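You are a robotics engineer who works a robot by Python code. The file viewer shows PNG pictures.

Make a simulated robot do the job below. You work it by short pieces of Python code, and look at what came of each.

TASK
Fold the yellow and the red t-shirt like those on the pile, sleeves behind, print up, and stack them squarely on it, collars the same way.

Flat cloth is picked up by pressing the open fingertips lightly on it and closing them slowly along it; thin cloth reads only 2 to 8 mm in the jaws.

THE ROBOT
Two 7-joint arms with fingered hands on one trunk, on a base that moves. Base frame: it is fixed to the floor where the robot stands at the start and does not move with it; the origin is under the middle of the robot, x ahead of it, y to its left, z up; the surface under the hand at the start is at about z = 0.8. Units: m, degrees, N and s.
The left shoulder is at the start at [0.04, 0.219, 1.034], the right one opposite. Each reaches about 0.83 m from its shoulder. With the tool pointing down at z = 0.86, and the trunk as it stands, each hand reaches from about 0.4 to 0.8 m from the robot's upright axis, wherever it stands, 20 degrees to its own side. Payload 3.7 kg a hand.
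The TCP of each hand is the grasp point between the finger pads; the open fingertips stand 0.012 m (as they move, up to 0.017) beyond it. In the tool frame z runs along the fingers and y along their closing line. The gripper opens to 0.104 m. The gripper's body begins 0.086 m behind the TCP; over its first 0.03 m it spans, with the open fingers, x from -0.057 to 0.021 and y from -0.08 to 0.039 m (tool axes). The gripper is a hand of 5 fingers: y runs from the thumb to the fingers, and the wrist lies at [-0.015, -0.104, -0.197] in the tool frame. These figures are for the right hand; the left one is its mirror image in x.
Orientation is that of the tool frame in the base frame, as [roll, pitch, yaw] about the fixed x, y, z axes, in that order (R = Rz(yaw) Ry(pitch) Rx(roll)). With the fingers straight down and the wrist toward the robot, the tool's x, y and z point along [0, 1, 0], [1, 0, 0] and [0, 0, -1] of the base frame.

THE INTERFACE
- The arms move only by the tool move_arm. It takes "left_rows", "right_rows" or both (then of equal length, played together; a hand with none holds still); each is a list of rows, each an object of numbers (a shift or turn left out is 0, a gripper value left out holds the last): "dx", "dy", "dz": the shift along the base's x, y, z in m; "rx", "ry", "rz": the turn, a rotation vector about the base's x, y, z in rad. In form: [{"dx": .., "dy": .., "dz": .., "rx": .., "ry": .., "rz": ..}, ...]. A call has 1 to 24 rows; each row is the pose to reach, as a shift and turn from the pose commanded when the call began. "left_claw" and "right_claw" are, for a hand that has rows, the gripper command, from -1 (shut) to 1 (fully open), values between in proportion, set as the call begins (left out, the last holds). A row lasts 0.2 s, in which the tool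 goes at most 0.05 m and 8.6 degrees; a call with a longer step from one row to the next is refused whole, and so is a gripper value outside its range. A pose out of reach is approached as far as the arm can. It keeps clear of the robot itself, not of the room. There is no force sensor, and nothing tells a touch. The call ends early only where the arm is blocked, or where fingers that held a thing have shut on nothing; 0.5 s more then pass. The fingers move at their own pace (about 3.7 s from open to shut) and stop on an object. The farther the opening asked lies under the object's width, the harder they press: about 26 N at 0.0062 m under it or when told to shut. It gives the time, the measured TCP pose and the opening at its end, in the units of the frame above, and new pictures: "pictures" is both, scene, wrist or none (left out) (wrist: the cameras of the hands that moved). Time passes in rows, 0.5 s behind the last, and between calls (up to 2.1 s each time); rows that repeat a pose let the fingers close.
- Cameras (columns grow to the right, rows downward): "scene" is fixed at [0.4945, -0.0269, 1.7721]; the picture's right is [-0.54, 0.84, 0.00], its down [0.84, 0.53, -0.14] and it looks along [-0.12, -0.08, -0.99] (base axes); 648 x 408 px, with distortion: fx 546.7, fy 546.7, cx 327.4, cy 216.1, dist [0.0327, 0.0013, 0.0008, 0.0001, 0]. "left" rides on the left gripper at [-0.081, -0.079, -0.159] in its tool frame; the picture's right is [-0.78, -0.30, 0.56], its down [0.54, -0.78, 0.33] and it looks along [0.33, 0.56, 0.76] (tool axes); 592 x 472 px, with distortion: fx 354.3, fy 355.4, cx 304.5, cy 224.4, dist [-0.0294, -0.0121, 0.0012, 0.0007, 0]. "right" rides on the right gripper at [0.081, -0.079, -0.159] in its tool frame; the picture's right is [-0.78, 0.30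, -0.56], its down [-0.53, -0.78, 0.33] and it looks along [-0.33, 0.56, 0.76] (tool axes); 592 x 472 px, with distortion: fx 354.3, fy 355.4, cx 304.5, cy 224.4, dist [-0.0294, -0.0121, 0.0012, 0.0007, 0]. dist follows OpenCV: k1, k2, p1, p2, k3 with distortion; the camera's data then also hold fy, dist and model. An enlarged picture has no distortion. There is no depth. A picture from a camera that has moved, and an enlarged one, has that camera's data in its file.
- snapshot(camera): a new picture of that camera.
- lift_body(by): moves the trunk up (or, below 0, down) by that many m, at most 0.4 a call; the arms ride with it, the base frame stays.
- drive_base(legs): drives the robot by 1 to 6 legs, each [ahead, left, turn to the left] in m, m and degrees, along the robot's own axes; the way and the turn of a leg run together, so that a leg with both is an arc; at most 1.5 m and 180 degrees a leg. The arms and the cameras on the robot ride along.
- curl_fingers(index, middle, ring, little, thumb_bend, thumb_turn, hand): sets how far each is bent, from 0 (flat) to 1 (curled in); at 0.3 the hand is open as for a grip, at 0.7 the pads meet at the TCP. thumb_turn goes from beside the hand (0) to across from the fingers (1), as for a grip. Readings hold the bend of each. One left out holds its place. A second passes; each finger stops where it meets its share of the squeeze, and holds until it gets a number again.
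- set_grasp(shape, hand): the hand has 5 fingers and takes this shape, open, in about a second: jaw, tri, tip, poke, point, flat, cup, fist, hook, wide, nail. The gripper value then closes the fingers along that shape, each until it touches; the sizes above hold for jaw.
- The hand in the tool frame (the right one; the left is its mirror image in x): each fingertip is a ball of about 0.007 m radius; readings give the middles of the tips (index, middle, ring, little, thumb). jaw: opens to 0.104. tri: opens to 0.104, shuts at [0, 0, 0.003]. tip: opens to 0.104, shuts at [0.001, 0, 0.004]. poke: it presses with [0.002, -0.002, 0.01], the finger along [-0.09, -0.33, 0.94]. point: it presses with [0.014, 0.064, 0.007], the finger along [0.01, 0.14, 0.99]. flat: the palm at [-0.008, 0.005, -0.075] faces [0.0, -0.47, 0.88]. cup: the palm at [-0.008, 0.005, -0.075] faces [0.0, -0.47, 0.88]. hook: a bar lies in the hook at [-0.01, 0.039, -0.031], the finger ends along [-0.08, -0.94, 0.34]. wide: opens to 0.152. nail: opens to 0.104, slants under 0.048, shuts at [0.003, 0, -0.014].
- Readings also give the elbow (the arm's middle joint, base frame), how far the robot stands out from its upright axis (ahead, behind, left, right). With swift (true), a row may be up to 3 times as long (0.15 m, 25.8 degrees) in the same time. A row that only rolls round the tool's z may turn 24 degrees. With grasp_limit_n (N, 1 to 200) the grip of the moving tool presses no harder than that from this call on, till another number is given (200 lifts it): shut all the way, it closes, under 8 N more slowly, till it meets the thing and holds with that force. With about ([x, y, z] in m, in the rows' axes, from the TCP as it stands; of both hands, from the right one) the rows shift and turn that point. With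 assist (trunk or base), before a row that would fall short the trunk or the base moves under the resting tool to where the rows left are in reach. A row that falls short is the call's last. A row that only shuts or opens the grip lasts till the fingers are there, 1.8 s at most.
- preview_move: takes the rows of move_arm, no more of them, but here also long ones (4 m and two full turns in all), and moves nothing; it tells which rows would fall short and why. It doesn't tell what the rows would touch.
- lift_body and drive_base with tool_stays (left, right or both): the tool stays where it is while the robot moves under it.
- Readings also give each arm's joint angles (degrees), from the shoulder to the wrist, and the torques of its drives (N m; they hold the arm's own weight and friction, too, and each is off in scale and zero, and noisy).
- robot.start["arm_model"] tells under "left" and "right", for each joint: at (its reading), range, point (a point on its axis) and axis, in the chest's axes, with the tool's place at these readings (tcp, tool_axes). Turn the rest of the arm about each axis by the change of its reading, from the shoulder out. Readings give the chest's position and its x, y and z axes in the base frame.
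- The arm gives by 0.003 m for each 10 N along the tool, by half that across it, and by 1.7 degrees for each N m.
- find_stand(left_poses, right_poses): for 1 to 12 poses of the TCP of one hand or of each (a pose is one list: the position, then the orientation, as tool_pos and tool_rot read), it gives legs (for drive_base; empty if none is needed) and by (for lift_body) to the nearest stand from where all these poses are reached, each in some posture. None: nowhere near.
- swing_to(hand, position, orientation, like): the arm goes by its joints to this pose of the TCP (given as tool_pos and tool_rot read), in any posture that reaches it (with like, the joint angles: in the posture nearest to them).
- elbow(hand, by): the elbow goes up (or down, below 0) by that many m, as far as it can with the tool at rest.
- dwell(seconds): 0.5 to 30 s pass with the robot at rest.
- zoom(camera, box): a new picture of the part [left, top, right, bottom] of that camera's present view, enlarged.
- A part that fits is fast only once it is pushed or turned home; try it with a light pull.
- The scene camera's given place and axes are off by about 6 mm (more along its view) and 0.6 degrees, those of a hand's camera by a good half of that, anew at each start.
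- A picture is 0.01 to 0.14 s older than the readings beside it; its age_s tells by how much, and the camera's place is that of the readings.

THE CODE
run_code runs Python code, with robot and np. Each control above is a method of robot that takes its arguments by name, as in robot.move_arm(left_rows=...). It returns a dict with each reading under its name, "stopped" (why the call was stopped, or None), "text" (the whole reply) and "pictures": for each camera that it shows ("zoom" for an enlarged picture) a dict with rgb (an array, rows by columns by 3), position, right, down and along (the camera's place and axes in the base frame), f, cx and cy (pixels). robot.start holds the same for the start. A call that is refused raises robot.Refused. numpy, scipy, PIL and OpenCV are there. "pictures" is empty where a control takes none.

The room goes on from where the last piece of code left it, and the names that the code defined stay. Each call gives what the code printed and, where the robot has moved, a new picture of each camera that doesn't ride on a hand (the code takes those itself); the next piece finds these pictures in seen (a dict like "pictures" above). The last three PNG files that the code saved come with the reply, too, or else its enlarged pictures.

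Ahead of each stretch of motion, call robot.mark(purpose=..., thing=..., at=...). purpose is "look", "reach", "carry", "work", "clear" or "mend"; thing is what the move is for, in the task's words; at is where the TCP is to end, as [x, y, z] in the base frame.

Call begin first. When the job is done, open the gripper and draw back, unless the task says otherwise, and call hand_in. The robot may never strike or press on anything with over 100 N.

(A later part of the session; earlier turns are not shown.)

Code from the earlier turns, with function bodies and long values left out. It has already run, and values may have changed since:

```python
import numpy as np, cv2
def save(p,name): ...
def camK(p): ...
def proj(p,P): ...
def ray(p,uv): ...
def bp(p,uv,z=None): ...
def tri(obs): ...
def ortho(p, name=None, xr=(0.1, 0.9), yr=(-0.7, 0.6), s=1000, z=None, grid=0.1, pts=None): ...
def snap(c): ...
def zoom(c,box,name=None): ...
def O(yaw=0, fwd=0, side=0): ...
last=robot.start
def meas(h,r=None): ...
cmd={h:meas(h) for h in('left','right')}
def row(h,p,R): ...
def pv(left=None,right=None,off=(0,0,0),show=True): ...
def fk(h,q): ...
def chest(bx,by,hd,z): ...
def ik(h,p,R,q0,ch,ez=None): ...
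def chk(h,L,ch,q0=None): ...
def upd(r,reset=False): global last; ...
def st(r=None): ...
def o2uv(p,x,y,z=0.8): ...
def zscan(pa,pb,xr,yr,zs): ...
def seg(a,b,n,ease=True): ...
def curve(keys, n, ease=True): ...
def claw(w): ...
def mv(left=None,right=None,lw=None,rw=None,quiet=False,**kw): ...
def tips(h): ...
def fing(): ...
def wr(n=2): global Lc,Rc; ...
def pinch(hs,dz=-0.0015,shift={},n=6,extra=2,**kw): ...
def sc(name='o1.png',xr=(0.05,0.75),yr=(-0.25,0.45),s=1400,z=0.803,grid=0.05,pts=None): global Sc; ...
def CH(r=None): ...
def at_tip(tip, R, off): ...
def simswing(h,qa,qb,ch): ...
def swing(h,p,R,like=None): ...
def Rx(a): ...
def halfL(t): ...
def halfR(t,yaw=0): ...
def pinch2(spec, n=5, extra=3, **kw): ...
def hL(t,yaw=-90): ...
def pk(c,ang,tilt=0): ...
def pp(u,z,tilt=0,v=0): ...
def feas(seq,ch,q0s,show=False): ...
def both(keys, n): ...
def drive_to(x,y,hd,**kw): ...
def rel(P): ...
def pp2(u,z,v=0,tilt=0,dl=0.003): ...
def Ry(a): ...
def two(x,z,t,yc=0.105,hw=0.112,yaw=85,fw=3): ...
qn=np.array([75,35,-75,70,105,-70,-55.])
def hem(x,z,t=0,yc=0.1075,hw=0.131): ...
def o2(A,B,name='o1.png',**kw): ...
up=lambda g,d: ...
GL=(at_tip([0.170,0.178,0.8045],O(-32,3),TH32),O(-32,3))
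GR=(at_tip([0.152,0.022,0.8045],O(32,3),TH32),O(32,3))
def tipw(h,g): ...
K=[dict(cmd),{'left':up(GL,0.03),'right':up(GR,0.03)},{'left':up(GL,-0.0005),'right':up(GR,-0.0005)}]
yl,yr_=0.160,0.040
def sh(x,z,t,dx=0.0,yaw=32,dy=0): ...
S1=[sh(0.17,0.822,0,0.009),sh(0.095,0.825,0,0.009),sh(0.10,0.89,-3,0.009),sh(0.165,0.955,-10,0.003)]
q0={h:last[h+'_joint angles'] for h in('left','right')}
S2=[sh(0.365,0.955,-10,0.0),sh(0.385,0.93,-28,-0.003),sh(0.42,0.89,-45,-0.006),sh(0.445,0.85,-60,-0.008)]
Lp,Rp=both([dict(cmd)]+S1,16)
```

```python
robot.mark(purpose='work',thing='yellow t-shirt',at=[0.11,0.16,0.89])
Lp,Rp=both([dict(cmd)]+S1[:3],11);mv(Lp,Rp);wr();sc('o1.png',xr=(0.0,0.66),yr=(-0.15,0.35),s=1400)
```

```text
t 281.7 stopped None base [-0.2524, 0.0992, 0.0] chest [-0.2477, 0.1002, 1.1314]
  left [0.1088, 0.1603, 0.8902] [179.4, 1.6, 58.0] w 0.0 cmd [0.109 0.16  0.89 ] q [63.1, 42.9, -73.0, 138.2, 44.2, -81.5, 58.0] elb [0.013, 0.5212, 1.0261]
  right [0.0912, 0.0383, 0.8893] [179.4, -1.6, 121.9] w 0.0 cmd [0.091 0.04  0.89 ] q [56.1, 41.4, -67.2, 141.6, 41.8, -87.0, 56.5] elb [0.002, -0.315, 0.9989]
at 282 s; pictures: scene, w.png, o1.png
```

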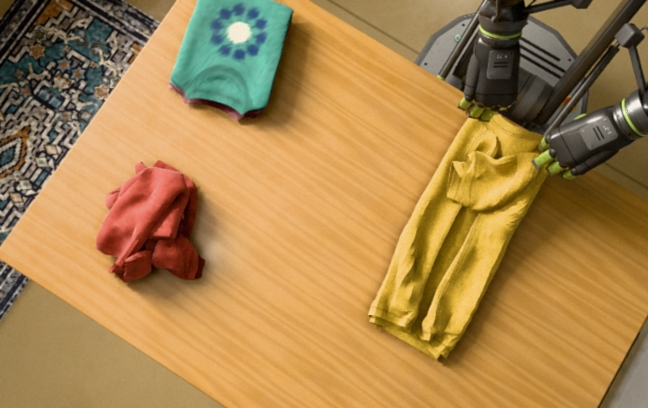

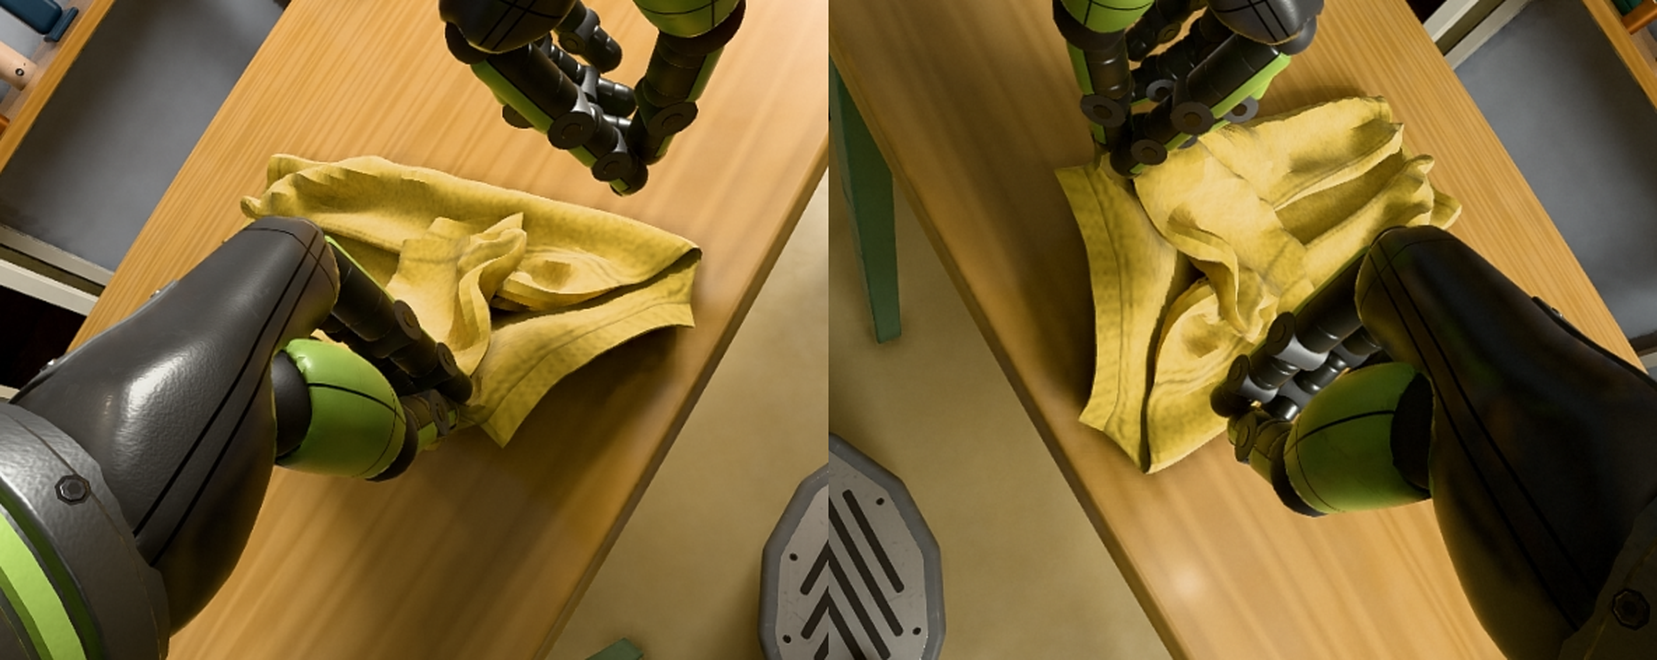

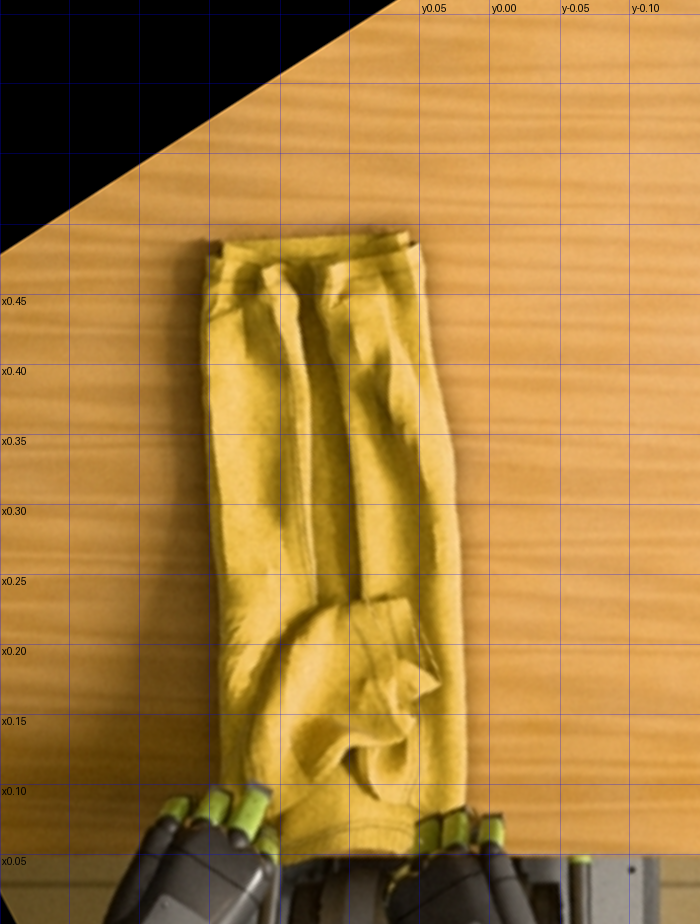

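```python
def T(l,r): 
    return tri(Lc,np.array(l)/1.4,Rc,(np.array(r)-[829,0])/1.4)
for n,l,r in(('rcorner',(699,247),(1147,471)),('rcollar',(693,325),(1080,423)),('lcollar',(502,446),(1057,169))):
    try: print(n,T(l,r))
    except Exception as e: print(e)
zl=zoom('left',[380,120,560,264],'zl.png');zr=zoom('right',[140,230,320,374],'zr.png')
```

```text
tri() takes 1 positional argument but 4 were given
tri() takes 1 positional argument but 4 were given
tri() takes 1 positional argument but 4 were given
at 282 s; pictures: zl.png, zr.png
```

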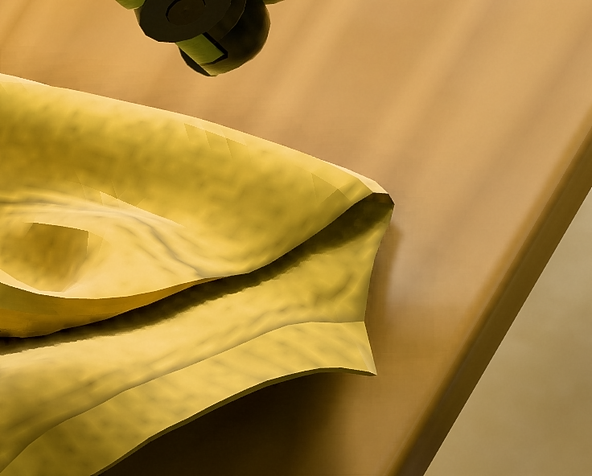

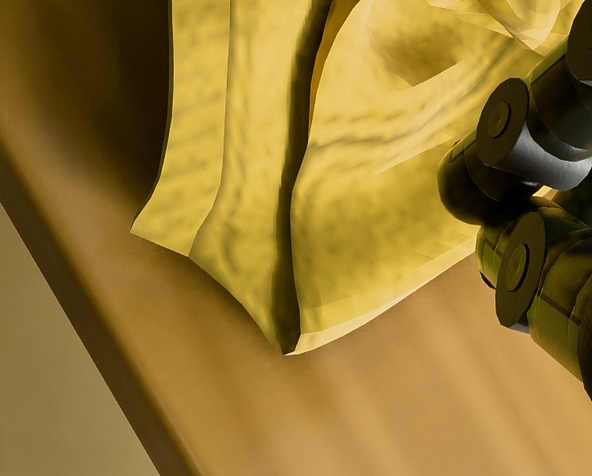

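```python
def T(l,r): return tri([(Lc,np.array(l)/1.4),(Rc,(np.array(r)-[829,0])/1.4)])
for n,l,r in(('rcorner',(699,247),(1147,471)),('rcollar',(693,325),(1080,423)),('lcollar',(502,446),(1057,169))):
    print(n,T(l,r))
print(tri([(zl,(392,203)),(zr,(283,354))]),tri([(zl,(375,374)),(zr,(131,232))]),tri([(zl,(366,321)),(zr,(190,255))]))
print(bp(zl,[(592,150),(420,470)],0.799),bp(zr,[(0,150),(190,470)],0.799))
print(tips('left'))
```

```text
rcorner (array([0.081 , 0.0298, 0.7964]), [0.0015, 0.0015])
rcollar (array([0.0646, 0.0687, 0.7961]), [0.002, 0.002])
lcollar (array([0.0809, 0.1598, 0.8765]), [0.0014, 0.0014])
(array([0.0817, 0.0285, 0.7879]), [0.001, 0.001]) (array([0.0637, 0.0697, 0.7978]), [0.0014, 0.0014]) (array([0.0716, 0.0591, 0.7965]), [0.0007, 0.0007])
[[0.0508 0.0104 0.799 ]
 [0.0487 0.0845 0.799 ]] [[0.0477 0.0978 0.799 ]
 [0.0482 0.0222 0.799 ]]
[[0.1091 0.1534 0.8861]
 [0.1232 0.1648 0.8863]
 [0.1235 0.1835 0.8893]
 [0.1329 0.1967 0.9008]
 [0.108  0.1637 0.8882]]
at 282 s; pictures: none, as the robot has not moved
```

```python
Rr=O(52,5)
TH40=np.array([0,-0.0275,0.003])
GR=(at_tip([0.069,0.016,0.8045],Rr,TH40),Rr);print(GR[0])
def sh2(x,z,t,dx=0.0,dy=0,yl=0.178,yr=0.048):
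    return {'left':(np.array([x+dx,yl+dy,z]),Ry(t)*O(-32,3)),'right':(np.array([x-dx,yr+dy,z]),Ry(t)*O(50,4))}
q0={h:last[h+'_joint angles'] for h in('left','right')}
A={'left':(np.array([0.106,0.178,0.83]),O(-32,3)),'right':up(GR,0.035)}
print(feas([A,{'left':A['left'],'right':GR},sh2(0.11,0.89,-3,0.006),sh2(0.17,0.955,-10,0.003)],chest(-0.2483,0.1,0,1.131),q0,True))
S2=[sh2(0.37,0.955,-10,0.0,0.005),sh2(0.39,0.93,-28,-0.003,0.01),sh2(0.425,0.89,-45,-0.006,0.015),sh2(0.455,0.85,-58,-0.008,0.018)]
print(feas(S2,chest(-0.04,0.1,0,1.131),{'left':qn,'right':qn},True))
robot.mark(purpose='mend',thing='yellow t-shirt',at=[float(v) for v in GR[0]])
Lp,Rp=both([dict(cmd),A],7);q=pv(Lp,Rp)
if 'every row' in q['text']:
    mv(Lp,Rp,None,0.04);wr()
    pts=list(tipw('right',GR))
    o2((Lc,(0.03,0.23),(-0.04,0.2),0.803,pts),(Rc,(0.03,0.23),(-0.04,0.2),0.803,pts),'o1.png',s=3000,grid=0.02)
```

```text
[0.08570529 0.03738179 0.80988537]
left [0.106 0.178 0.83 ] err 0.000 0.0 [ 54  48 -79 137  29 -72  57] elb [-0.02  0.54  1.  ]
left [0.106 0.178 0.83 ] err 0.000 0.0 [ 54  48 -79 137  29 -72  57] elb [-0.02  0.54  1.  ]
left [0.116 0.178 0.89 ] err 0.000 0.0 [ 63  47 -72 137  46 -78  55] elb [-0.    0.54  1.03]
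left [0.173 0.178 0.955] err 0.000 0.0 [ 73  42 -65 121  68 -82  44] elb [0.03 0.52 1.07]
right [0.086 0.037 0.845] err 0.000 0.0 [ 51  51 -72 138  42 -62  33] elb [-0.04 -0.35  1.  ]
right [0.086 0.037 0.81 ] err 0.000 0.0 [ 46  50 -75 134  36 -58  32] elb [-0.05 -0.35  0.99]
right [0.104 0.048 0.89 ] err 0.000 0.0 [ 59  46 -68 135  54 -70  35] elb [-0.   -0.33  1.02]
right [0.167 0.048 0.955] err 0.000 0.0 [ 70  40 -61 117  76 -76  25] elb [ 0.03 -0.31  1.05]
(np.float64(0.0), {'left': (7, np.float64(1.0)), 'right': (6, np.float64(0.99))})
left [0.37  0.183 0.955] err 0.000 0.0 [ 77  45 -70 124  70 -79  47] elb [0.23 0.53 1.09]
left [0.387 0.188 0.93 ] err 0.000 0.0 [ 75  39 -69 105  85 -83  36] elb [0.25 0.51 1.07]
left [0.419 0.193 0.89 ] err 0.000 0.0 [ 73  30 -70  79  94 -90  23] elb [0.27 0.46 1.05]
left [0.447 0.196 0.85 ] err 0.000 0.0 [ 72  16 -71  47  97 -97   8] elb [0.3  0.39 1.04]
right [0.37  0.053 0.955] err 0.000 0.0 [ 76  41 -69 118  78 -71  27] elb [ 0.24 -0.31  1.08]
right [0.393 0.058 0.93 ] err 0.000 0.0 [ 74  33 -68  97  92 -77  18] elb [ 0.26 -0.28  1.06]
right [0.431 0.063 0.89 ] err 0.000 0.0 [ 72  21 -68  67 101 -86   5] elb [ 0.29 -0.22  1.04]
right [0.463 0.066 0.85 ] err 0.000 0.0 [ 75  -2 -68  13 102 -99 -20] elb [ 0.31 -0.09  1.06]
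(np.float64(0.0), {'left': (18, np.float64(1.04)), 'right': (11, np.float64(1.04))})
every row is in reach
left fingertips at the last pose, as now bent (base frame): [[0.107, 0.171, 0.826], [0.121, 0.183, 0.826], [0.121, 0.202, 0.83], [0.13, 0.214, 0.842], [0.106, 0.182, 0.828]]
right fingertips at the last pose, as now bent (base frame): [[0.082, 0.044, 0.841], [0.097, 0.032, 0.841], [0.11, 0.022, 0.845], [0.122, 0.013, 0.857], [0.085, 0.032, 0.843]]
t 283.7 stopped None base [-0.2524, 0.0992, 0.0] chest [-0.2482, 0.1002, 1.1314]
  left [0.1056, 0.1784, 0.8299] [177.1, 0.2, 57.8] w 0.0 cmd [0.106 0.178 0.83 ] q [53.1, 48.1, -78.1, 137.5, 29.2, -72.5, 56.3] elb [-0.0249, 0.5418, 0.9989]
  right [0.0856, 0.0366, 0.8443] [174.8, -0.1, 141.9] w 0.0386 cmd [0.0857 0.0374 0.8449] q [49.5, 50.9, -71.3, 138.1, 41.4, -61.9, 32.9] elb [-0.0419, -0.3531, 0.9971]
at 284 s; pictures: scene, w.png, o1.png
```

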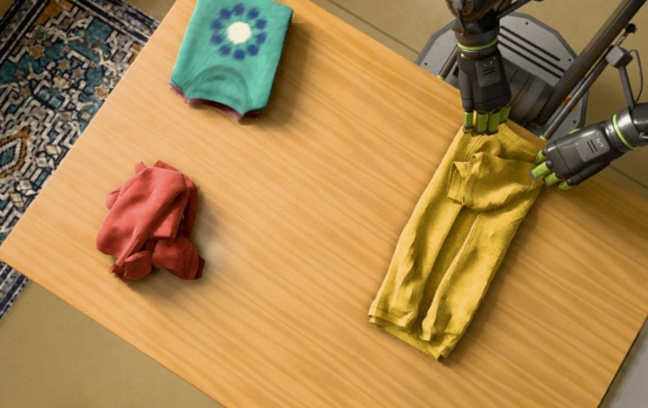

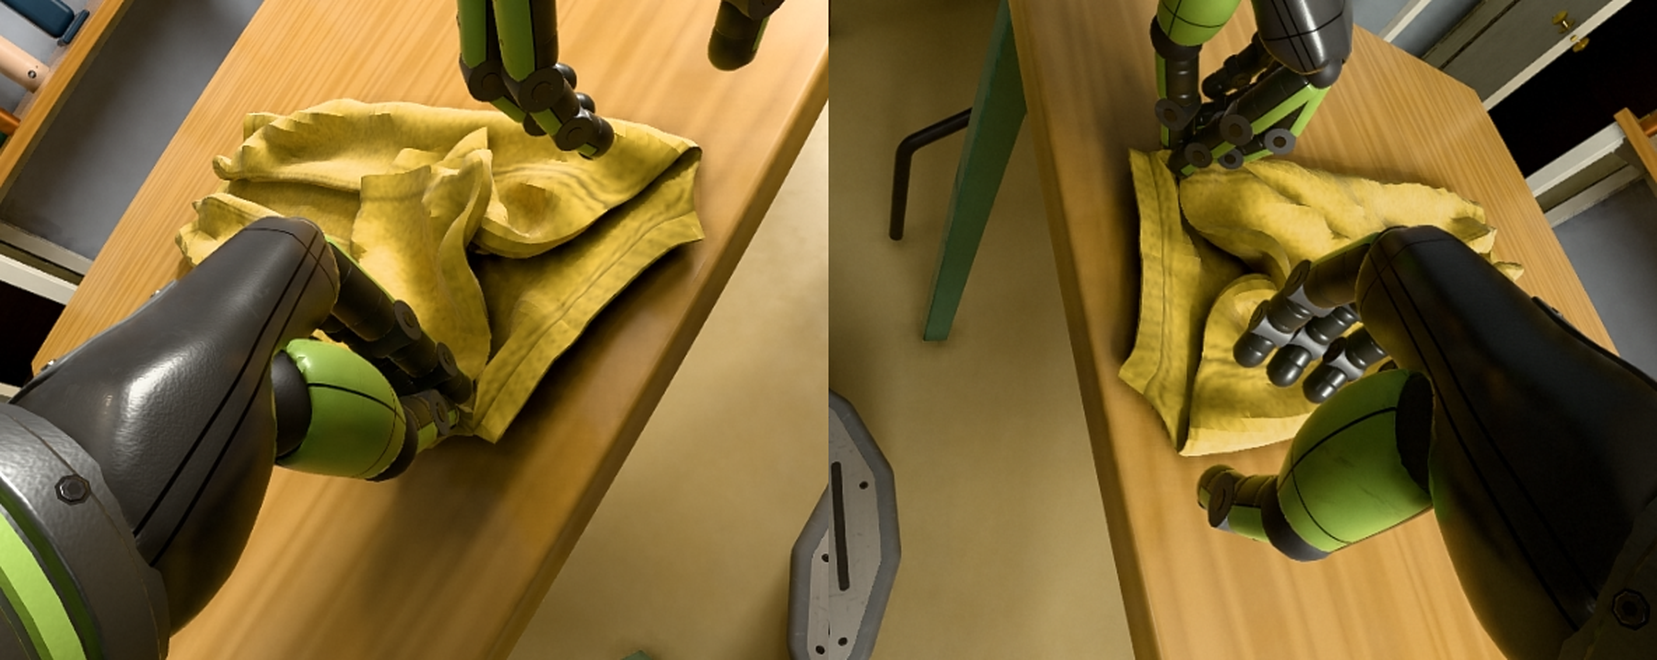

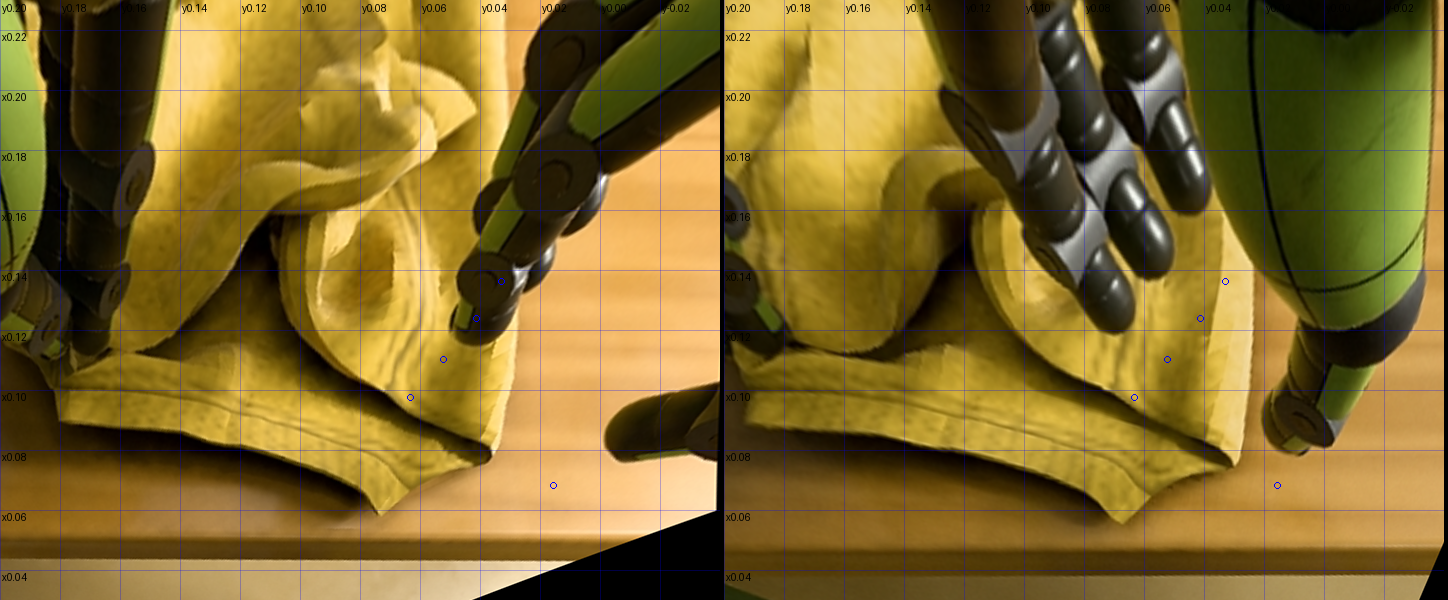

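```python
GR=(at_tip([0.075,0.0165,0.8045],Rr,TH40),Rr)
mv(None,seg(cmd['right'],up(GR,-0.002),3));print(tips('right'))
pinch2({'right':(-0.001,0.016)},6,3);print(tips('right'));wr()
```

```text
t 284.8 stopped None base [-0.2525, 0.0992, 0.0] chest [-0.2494, 0.1002, 1.1315]
  left [0.1048, 0.1782, 0.8305] [177.1, 0.1, 57.8] w 0.0 cmd [0.106 0.178 0.83 ] q [53.1, 48.1, -78.1, 137.5, 29.2, -72.6, 56.3] elb [-0.0249, 0.5418, 0.9989]
  right [0.091, 0.0369, 0.8112] [174.9, 0.0, 142.0] w 0.0392 cmd [0.0917 0.0379 0.8079] q [45.6, 50.2, -73.2, 133.8, 37.2, -57.5, 30.9] elb [-0.0501, -0.351, 0.9842]
[[0.1029 0.0627 0.8096]
 [0.1155 0.0516 0.8096]
 [0.129  0.0407 0.8131]
 [0.1414 0.0322 0.8269]
 [0.0747 0.0142 0.8054]]
t 287.1 stopped None base [-0.2524, 0.0993, 0.0] chest [-0.2489, 0.1005, 1.1316]
  left [0.1053, 0.1785, 0.8302] [177.1, 0.2, 57.8] w 0.0 cmd [0.106 0.178 0.83 ] q [53.1, 48.1, -78.1, 137.5, 29.3, -72.6, 56.3] elb [-0.0249, 0.5418, 0.9989]
  right [0.1021, 0.051, 0.8105] [174.5, 0.1, 142.2] w 0.0 cmd [0.1016 0.0505 0.8069] q [46.5, 47.0, -73.2, 131.3, 37.2, -58.3, 30.8] elb [-0.039, -0.3382, 0.978]
[[0.0991 0.0574 0.8063]
 [0.1128 0.0452 0.8063]
 [0.124  0.0343 0.8096]
 [0.1366 0.0252 0.8228]
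 [0.0968 0.0424 0.8058]]
at 287 s; pictures: scene, w.png
```

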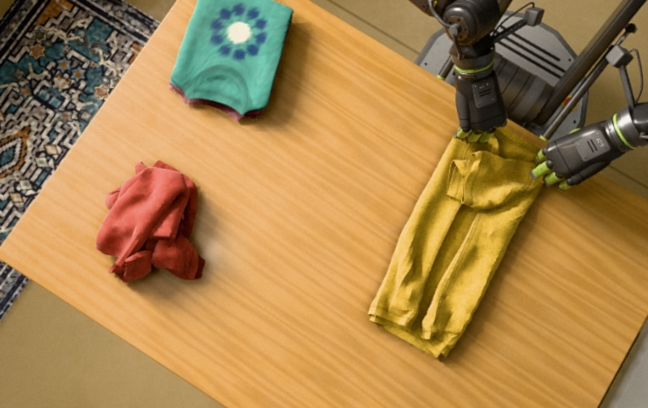

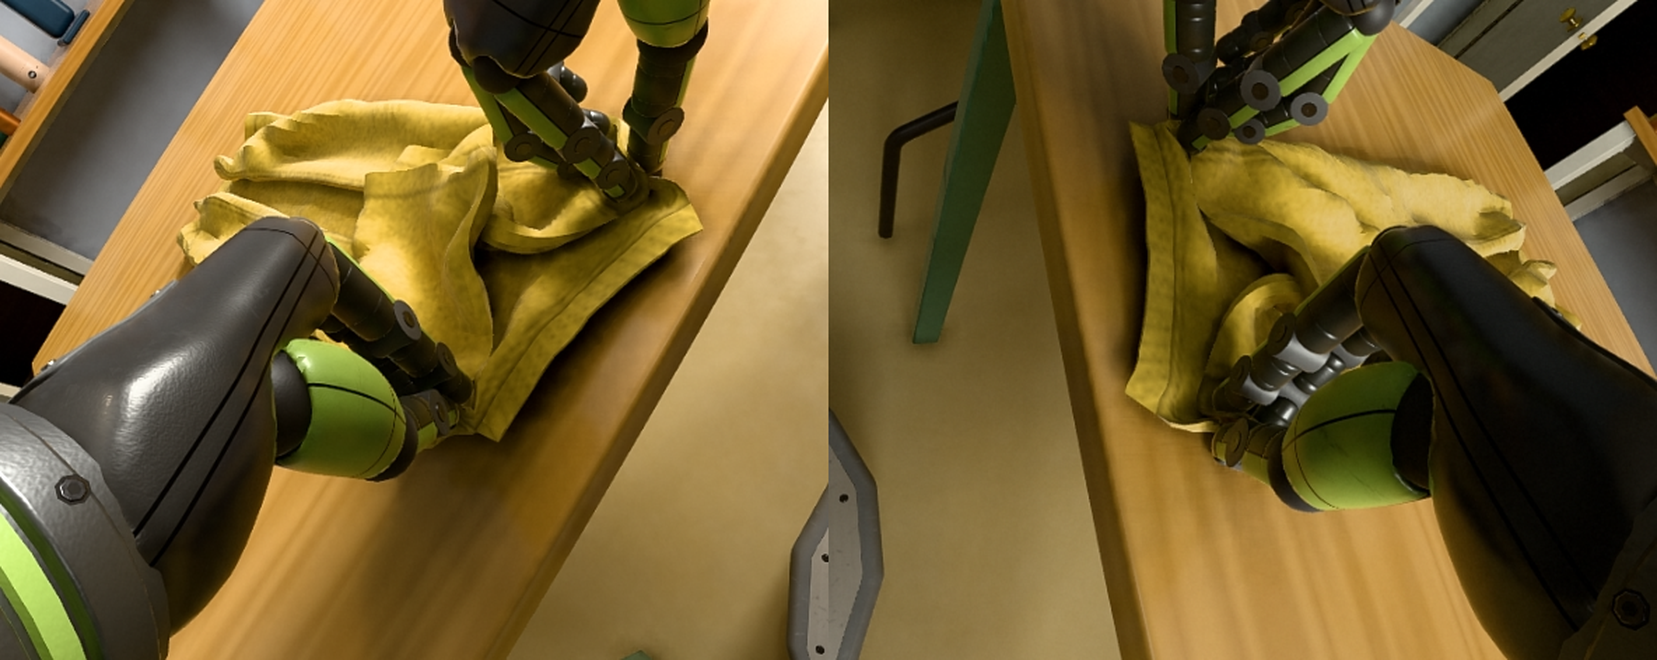

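```python
robot.mark(purpose='work',thing='yellow t-shirt',at=[0.17,0.18,0.95])
def sh2(x,z,t,dx=0.0,dy=0,yl=0.178,yr=0.051):
    return {'left':(np.array([x+dx,yl+dy,z]),Ry(t)*O(-32,3)),'right':(np.array([x-dx,yr+dy,z]),Ry(t)*O(50,4))}
Lp,Rp=both([dict(cmd),sh2(0.118,0.885,-3,0.002),sh2(0.175,0.945,-10,0.001,0.003)],8);q=pv(Lp,Rp,show=False)
if 'every row' in q['text']: mv(Lp,Rp);wr()
```

```text
t 289.7 stopped None base [-0.2525, 0.0992, 0.0] chest [-0.2473, 0.1003, 1.1309]
  left [0.1765, 0.1816, 0.9447] [-174.6, 5.3, 58.1] w 0.0 cmd [0.176 0.181 0.945] q [72.9, 42.9, -66.0, 121.0, 67.5, -80.0, 43.5] elb [0.0282, 0.5209, 1.0669]
  right [0.1744, 0.0531, 0.9442] [-177.6, -7.8, 139.6] w 0.0 cmd [0.174 0.054 0.945] q [69.5, 38.9, -62.7, 115.7, 74.7, -74.3, 24.1] elb [0.0349, -0.3041, 1.0499]
at 290 s; pictures: scene, w.png
```

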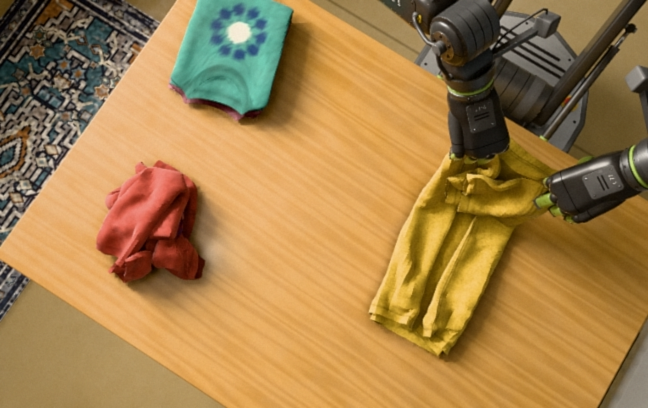

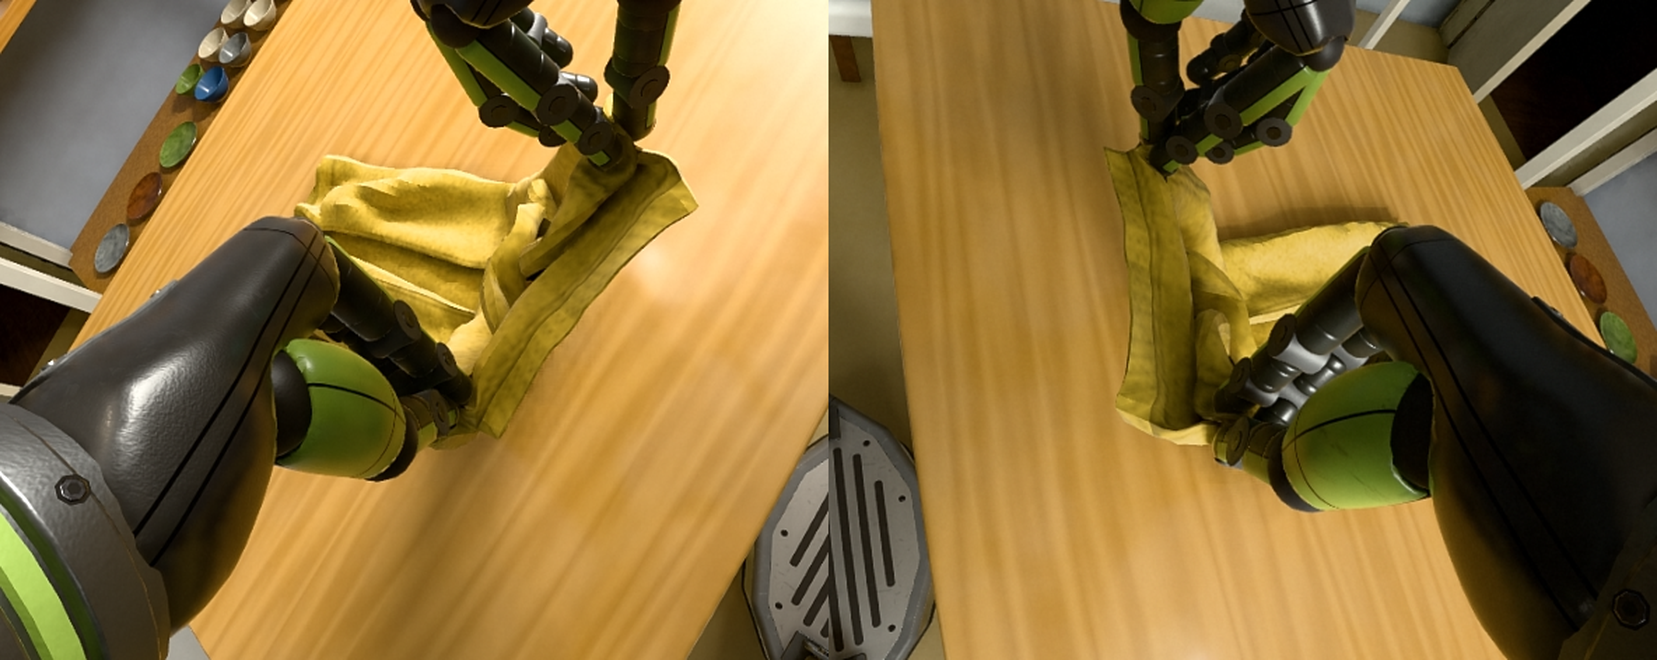

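```python
robot.mark(purpose='work',thing='yellow t-shirt',at=[0.445,0.195,0.855])
drive_to(-0.05,0.104,0)
K=[dict(cmd),sh2(0.395,0.925,-30,0,0.011),sh2(0.422,0.888,-46,0,0.014),sh2(0.438,0.862,-55,0,0.016)]
Lp,Rp=both(K,9);q=pv(Lp,Rp)
if 'every row' in q['text']: mv(Lp,Rp)
wr();sc('o1.png',xr=(0.1,0.66),yr=(-0.15,0.35),s=1400)
```

```text
t 291.9 stopped None base [-0.0449, 0.1061, -0.2] chest [-0.0425, 0.1048, 1.1309]
  left [0.3812, 0.186, 0.9437] [-174.5, 5.4, 58.1] w 0.0 cmd [0.3812 0.186  0.9437] q [72.8, 42.9, -66.0, 121.0, 67.4, -79.9, 43.4] elb [0.2309, 0.526, 1.0671]
  right [0.3793, 0.0574, 0.9436] [-177.6, -7.9, 139.6] w 0.0 cmd [0.3793 0.0574 0.9436] q [69.5, 38.8, -62.8, 115.6, 74.7, -74.3, 24.1] elb [0.2392, -0.3, 1.05]
every row is in reach
left fingertips at the last pose, as now bent (base frame): [[0.434, 0.186, 0.86], [0.443, 0.199, 0.849], [0.446, 0.218, 0.851], [0.461, 0.229, 0.85], [0.435, 0.197, 0.862]]
right fingertips at the last pose, as now bent (base frame): [[0.432, 0.074, 0.863], [0.44, 0.061, 0.852], [0.449, 0.049, 0.845], [0.466, 0.04, 0.842], [0.429, 0.058, 0.865]]
t 294.3 stopped None base [-0.0448, 0.1061, -0.2] chest [-0.0423, 0.1049, 1.1309]
  left [0.4368, 0.1943, 0.8626] [-132.5, 25.8, 70.1] w 0.0 cmd [0.438 0.194 0.862] q [71.6, 20.0, -68.8, 57.3, 95.0, -96.5, 13.6] elb [0.2861, 0.414, 1.042]
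  right [0.4368, 0.0672, 0.8629] [-141.4, -38.8, 124.4] w 0.0 cmd [0.438 0.067 0.862] q [69.7, 12.7, -65.0, 48.1, 100.6, -94.6, -2.3] elb [0.2909, -0.1671, 1.0309]
at 294 s; pictures: scene, w.png, o1.png
```

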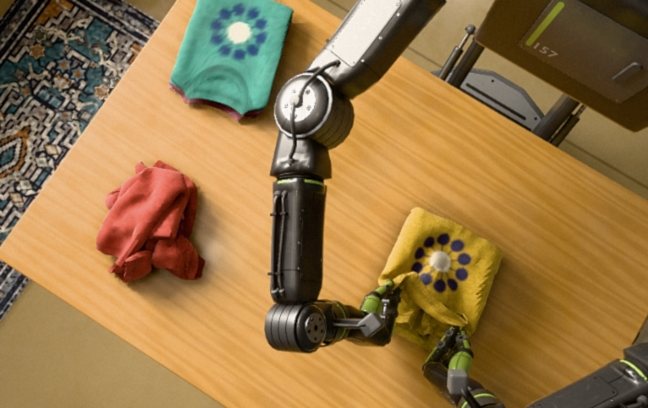

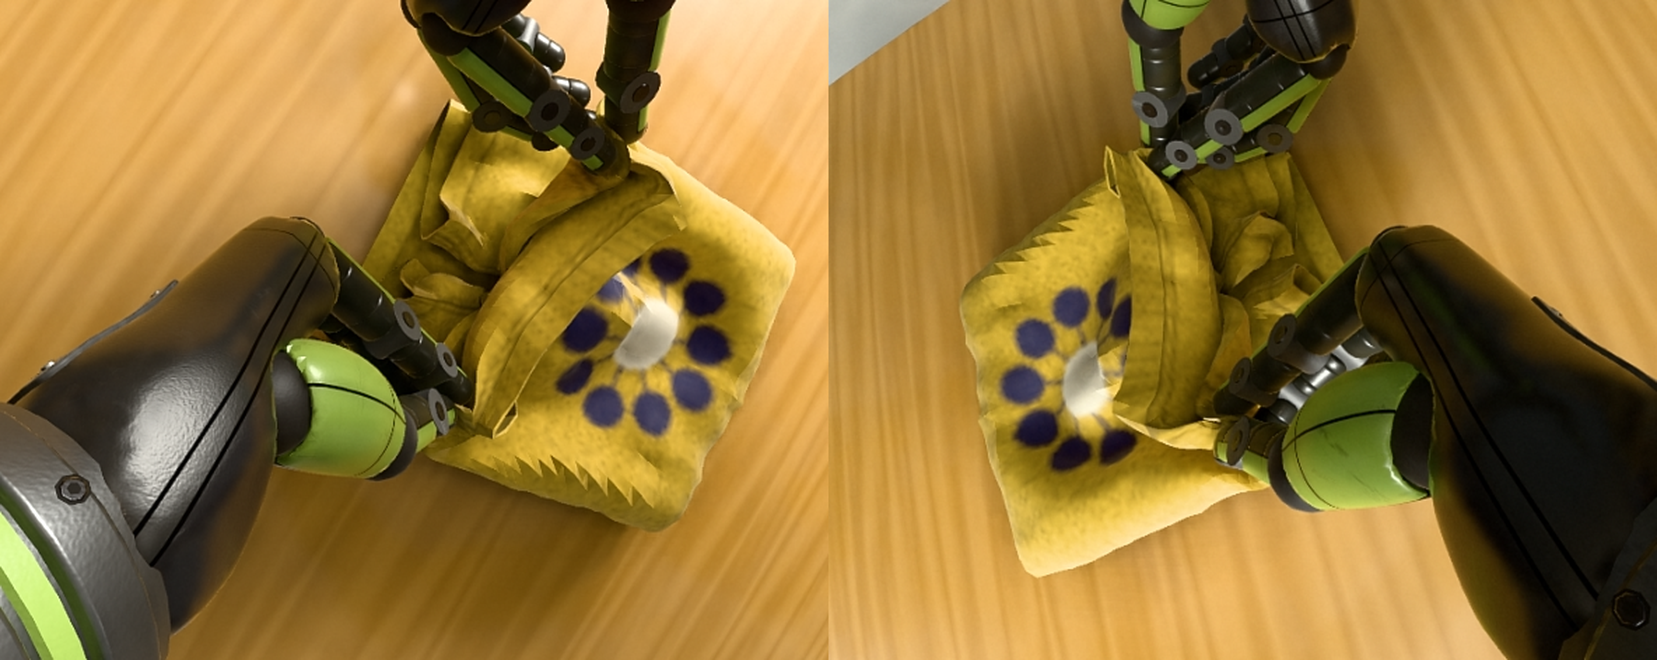

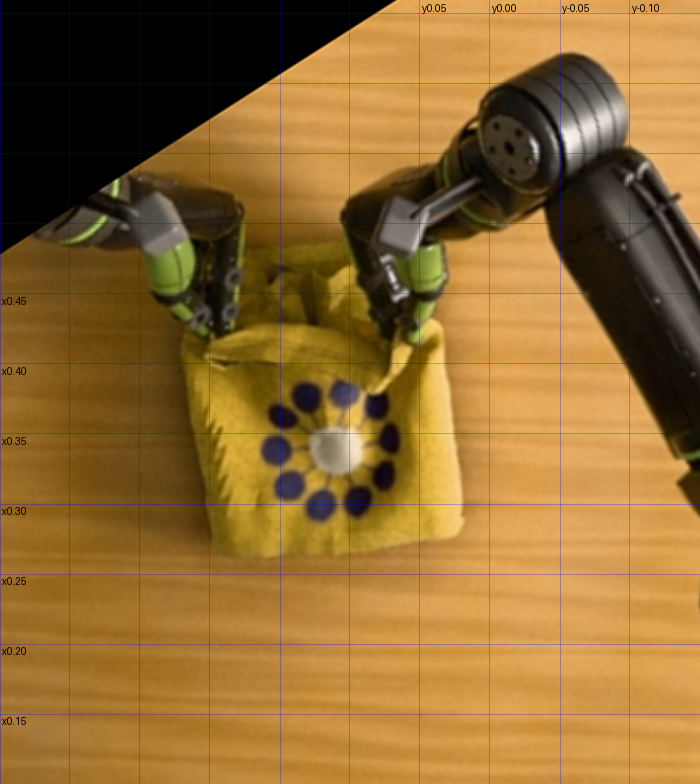

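```python
zl=zoom('left',[280,50,580,290],'zl.png');zr=zoom('right',[80,90,400,345],'zr.png')
for n,l,r in(('rcollar',(683,224),(1116,402)),('lcollar',(494,436),(1105,148)),('fold r',(795,262),(1038,576)),('fold l',(672,527),(962,292)),('flower',(646,333),(1088,385))):
    print(n,T(l,r))
print(bp(Lc,[np.array((452,100))/1.4],0.802),bp(Rc,[(np.array((1288,155))-[829,0])/1.4],0.802))
print(tips('left'),tips('right'))
```

```text
rcollar (array([0.3913, 0.0848, 0.8779]), [0.0014, 0.0014])
lcollar (array([0.4143, 0.1914, 0.8773]), [0.0016, 0.0016])
fold r (array([0.2691, 0.0223, 0.8025]), [0.0006, 0.0006])
fold l (array([0.2699, 0.1934, 0.8207]), [0.0005, 0.0005])
flower (array([0.3381, 0.1116, 0.8134]), [0.0015, 0.0015])
[[0.4896 0.0669 0.802 ]] [[0.4814 0.1946 0.802 ]]
[[0.4332 0.1876 0.8613]
 [0.4426 0.1988 0.8488]
 [0.4453 0.2175 0.8504]
 [0.4601 0.2306 0.8501]
 [0.435  0.1975 0.861 ]] [[0.4315 0.0737 0.864 ]
 [0.4392 0.0609 0.852 ]
 [0.4482 0.0496 0.845 ]
 [0.4662 0.0403 0.8423]
 [0.4299 0.0587 0.865 ]]
at 294 s; pictures: zl.png, zr.png
```

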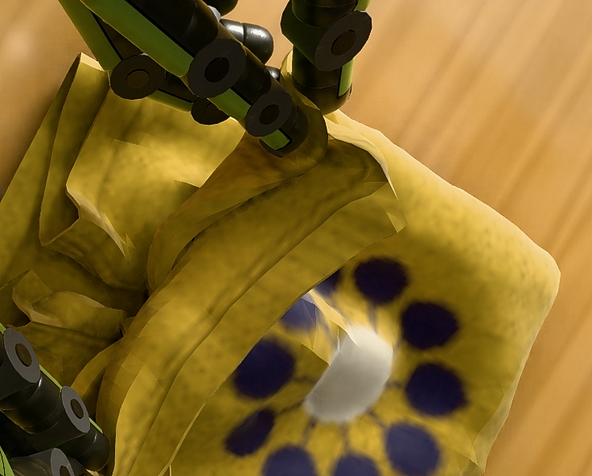

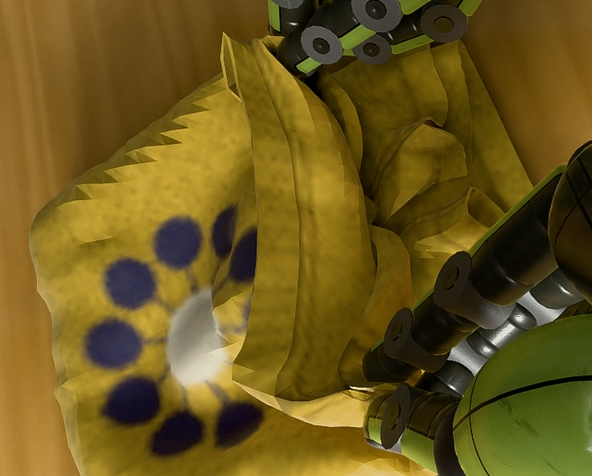

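```python
q0={h:last[h+'_joint angles'] for h in('left','right')}
for bx in(-0.0423,-0.022,-0.005):
  for x,z,t in((0.455,0.853,-62),(0.455,0.853,-70),(0.455,0.855,-78),(0.50,0.855,-45),(0.51,0.85,-25)):
    print(bx,x,z,t,feas([sh2(x,z,t,0,0.016)],chest(bx,0.105,0,1.131),q0))
print({k:v for k,v in last.items() if 'stands' in k or 'out' in k})
```

```text
-0.0423 0.455 0.853 -62 (np.float64(0.004), {'left': (13, np.float64(1.05)), 'right': (6, np.float64(1.06))})
-0.0423 0.455 0.853 -70 (np.float64(0.022), {'left': (6, np.float64(1.07)), 'right': (5, np.float64(1.06))})
-0.0423 0.455 0.855 -78 (np.float64(0.039), {'left': (6, np.float64(1.06)), 'right': (5, np.float64(1.05))})
-0.0423 0.5 0.855 -45 (np.float64(0.0), {'left': (25, np.float64(1.06)), 'right': (21, np.float64(1.06))})
-0.0423 0.51 0.85 -25 (np.float64(0.0), {'left': (40, np.float64(1.04)), 'right': (41, np.float64(1.03))})
-0.022 0.455 0.853 -62 (np.float64(0.0), {'left': (14, np.float64(1.04)), 'right': (15, np.float64(1.03))})
-0.022 0.455 0.853 -70 (np.float64(0.006), {'left': (7, np.float64(1.05)), 'right': (5, np.float64(1.05))})
-0.022 0.455 0.855 -78 (np.float64(0.023), {'left': (4, np.float64(1.06)), 'right': (5, np.float64(1.05))})
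-0.022 0.5 0.855 -45 (np.float64(0.0), {'left': (26, np.float64(1.05)), 'right': (26, np.float64(1.04))})
-0.022 0.51 0.85 -25 (np.float64(0.0), {'left': (40, np.float64(1.03)), 'right': (41, np.float64(1.02))})
-0.005 0.455 0.853 -62 (np.float64(0.0), {'left': (15, np.float64(1.03)), 'right': (17, np.float64(1.02))})
-0.005 0.455 0.853 -70 (np.float64(0.0), {'left': (9, np.float64(1.03)), 'right': (10, np.float64(1.03))})
-0.005 0.455 0.855 -78 (np.float64(0.01), {'left': (3, np.float64(1.05)), 'right': (6, np.float64(1.04))})
-0.005 0.5 0.855 -45 (np.float64(0.0), {'left': (26, np.float64(1.04)), 'right': (27, np.float64(1.03))})
-0.005 0.51 0.85 -25 (np.float64(0.0), {'left': (39, np.float64(1.03)), 'right': (41, np.float64(1.02))})
{"left joints allow a turn about the tool's z of": [40.0, -90.0], "right joints allow a turn about the tool's z of": [100.0, -20.0], 'stands out': [0.66, 0.36, 0.39, 0.35]}
at 294 s; pictures: none, as the robot has not moved
```

```python
robot.mark(purpose='work',thing='yellow t-shirt',at=[0.457,0.194,0.853])
r=robot.drive_base(legs=[[0.022,0,0]]);upd(r,True);st()
A=sh2(0.457,0.853,-64,0,0.016)
Lp,Rp=both([dict(cmd),A],3);q=pv(Lp,Rp,show=False);print(q['text'][:200])
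if 'every row' in q['text']: mv(Lp,Rp)
wr()
```

```text
t 295.7 stopped None base [-0.0288, 0.1063, -0.2] chest [-0.0196, 0.1046, 1.1308]
  left [0.4593, 0.1941, 0.8623] [-132.4, 25.8, 70.2] w 0.0 cmd [0.4593 0.1941 0.8623] q [71.7, 20.0, -68.8, 57.4, 95.0, -96.5, 13.6] elb [0.308, 0.4142, 1.043]
  right [0.4601, 0.0671, 0.8624] [-141.4, -38.8, 124.4] w 0.0 cmd [0.4601 0.0671 0.8624] q [69.8, 12.6, -65.0, 47.8, 100.5, -94.6, -2.5] elb [0.313, -0.166, 1.0311]
every row is in reach
left fingertips at the last pose, as now bent (base frame): [[0.452, 0.187, 0.853], [0.46, 0.199, 0.839], [0.463, 0.218, 0.841], [0.477, 0.23, 0.838], [0.455, 0.197, 0.853]]
righ
t 298.1 stopped None base [-0.0288, 0.1063, -0.2] chest [-0.0202, 0.1046, 1.1308]
  left [0.4559, 0.1941, 0.8541] [-122.9, 28.4, 74.7] w 0.0 cmd [0.457 0.194 0.853] q [71.9, 13.7, -69.3, 42.8, 97.3, -102.5, 8.7] elb [0.3149, 0.38, 1.0409]
  right [0.4561, 0.0669, 0.854] [-131.4, -43.3, 117.4] w 0.0 cmd [0.457 0.067 0.853] q [70.8, 5.5, -65.0, 30.6, 102.3, -101.1, -7.7] elb [0.3179, -0.1269, 1.0351]
at 298 s; pictures: scene, w.png
```

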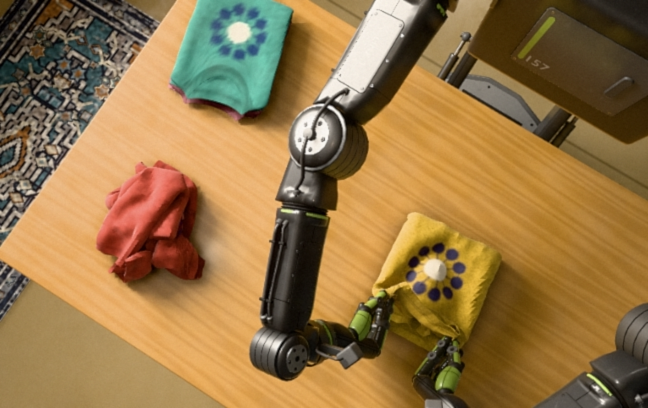

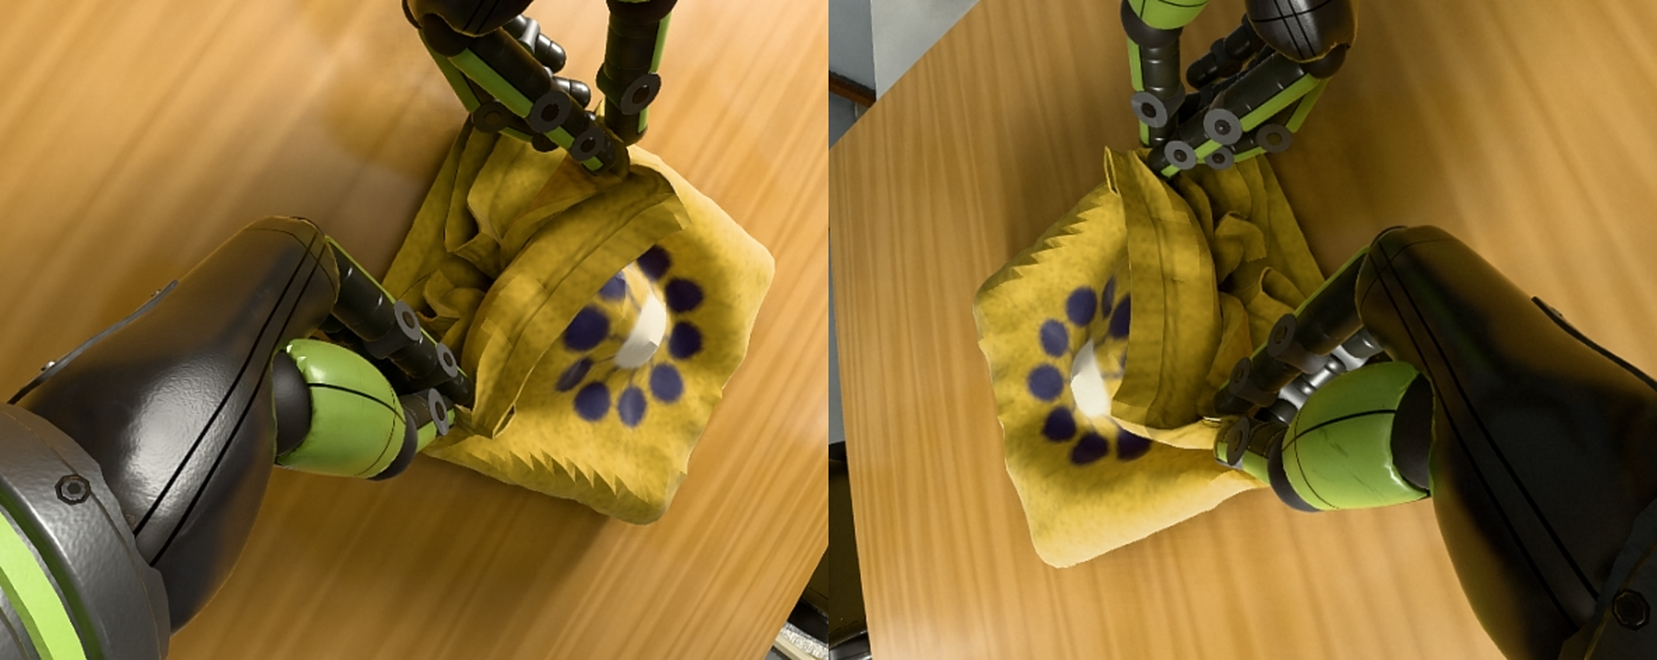

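```python
robot.mark(purpose='clear',thing='yellow t-shirt',at=[0.52,0.2,0.9])
K=[dict(cmd),sh2(0.478,0.845,-44,0,0.016,0.171,0.064),sh2(0.51,0.842,-26,0,0.016,0.172,0.066),sh2(0.525,0.90,-12,0,0.016,0.19,0.04)]
Lp,Rp=both(K,10);Lp=[cmd['left']]*3+Lp;Rp=[cmd['right']]*3+Rp
q=pv(Lp,Rp,show=False);print(q['text'][:100])
if 'every row' in q['text']: mv(Lp,Rp,0.024,0.024)
wr();sc('o1.png',xr=(0.1,0.66),yr=(-0.15,0.35),s=1400)
```

```text
every row is in reach
left fingertips at the last pose, as now bent (base frame): [[0.523, 0.199, 0.
t 302.1 stopped None base [-0.0288, 0.1063, -0.2] chest [-0.0204, 0.1047, 1.1302]
  left [0.5244, 0.2057, 0.9004] [-172.8, 6.2, 58.6] w 0.0254 cmd [0.525 0.206 0.9  ] q [72.2, 34.9, -67.7, 90.1, 70.4, -71.4, 21.4] elb [0.276, 0.49, 1.0547]
  right [0.5234, 0.0559, 0.9011] [-176.4, -9.2, 139.4] w 0.024 cmd [0.525 0.056 0.9  ] q [70.7, 27.8, -64.7, 82.2, 79.3, -69.2, 0.9] elb [0.291, -0.2469, 1.043]
at 302 s; pictures: scene, w.png, o1.png
```

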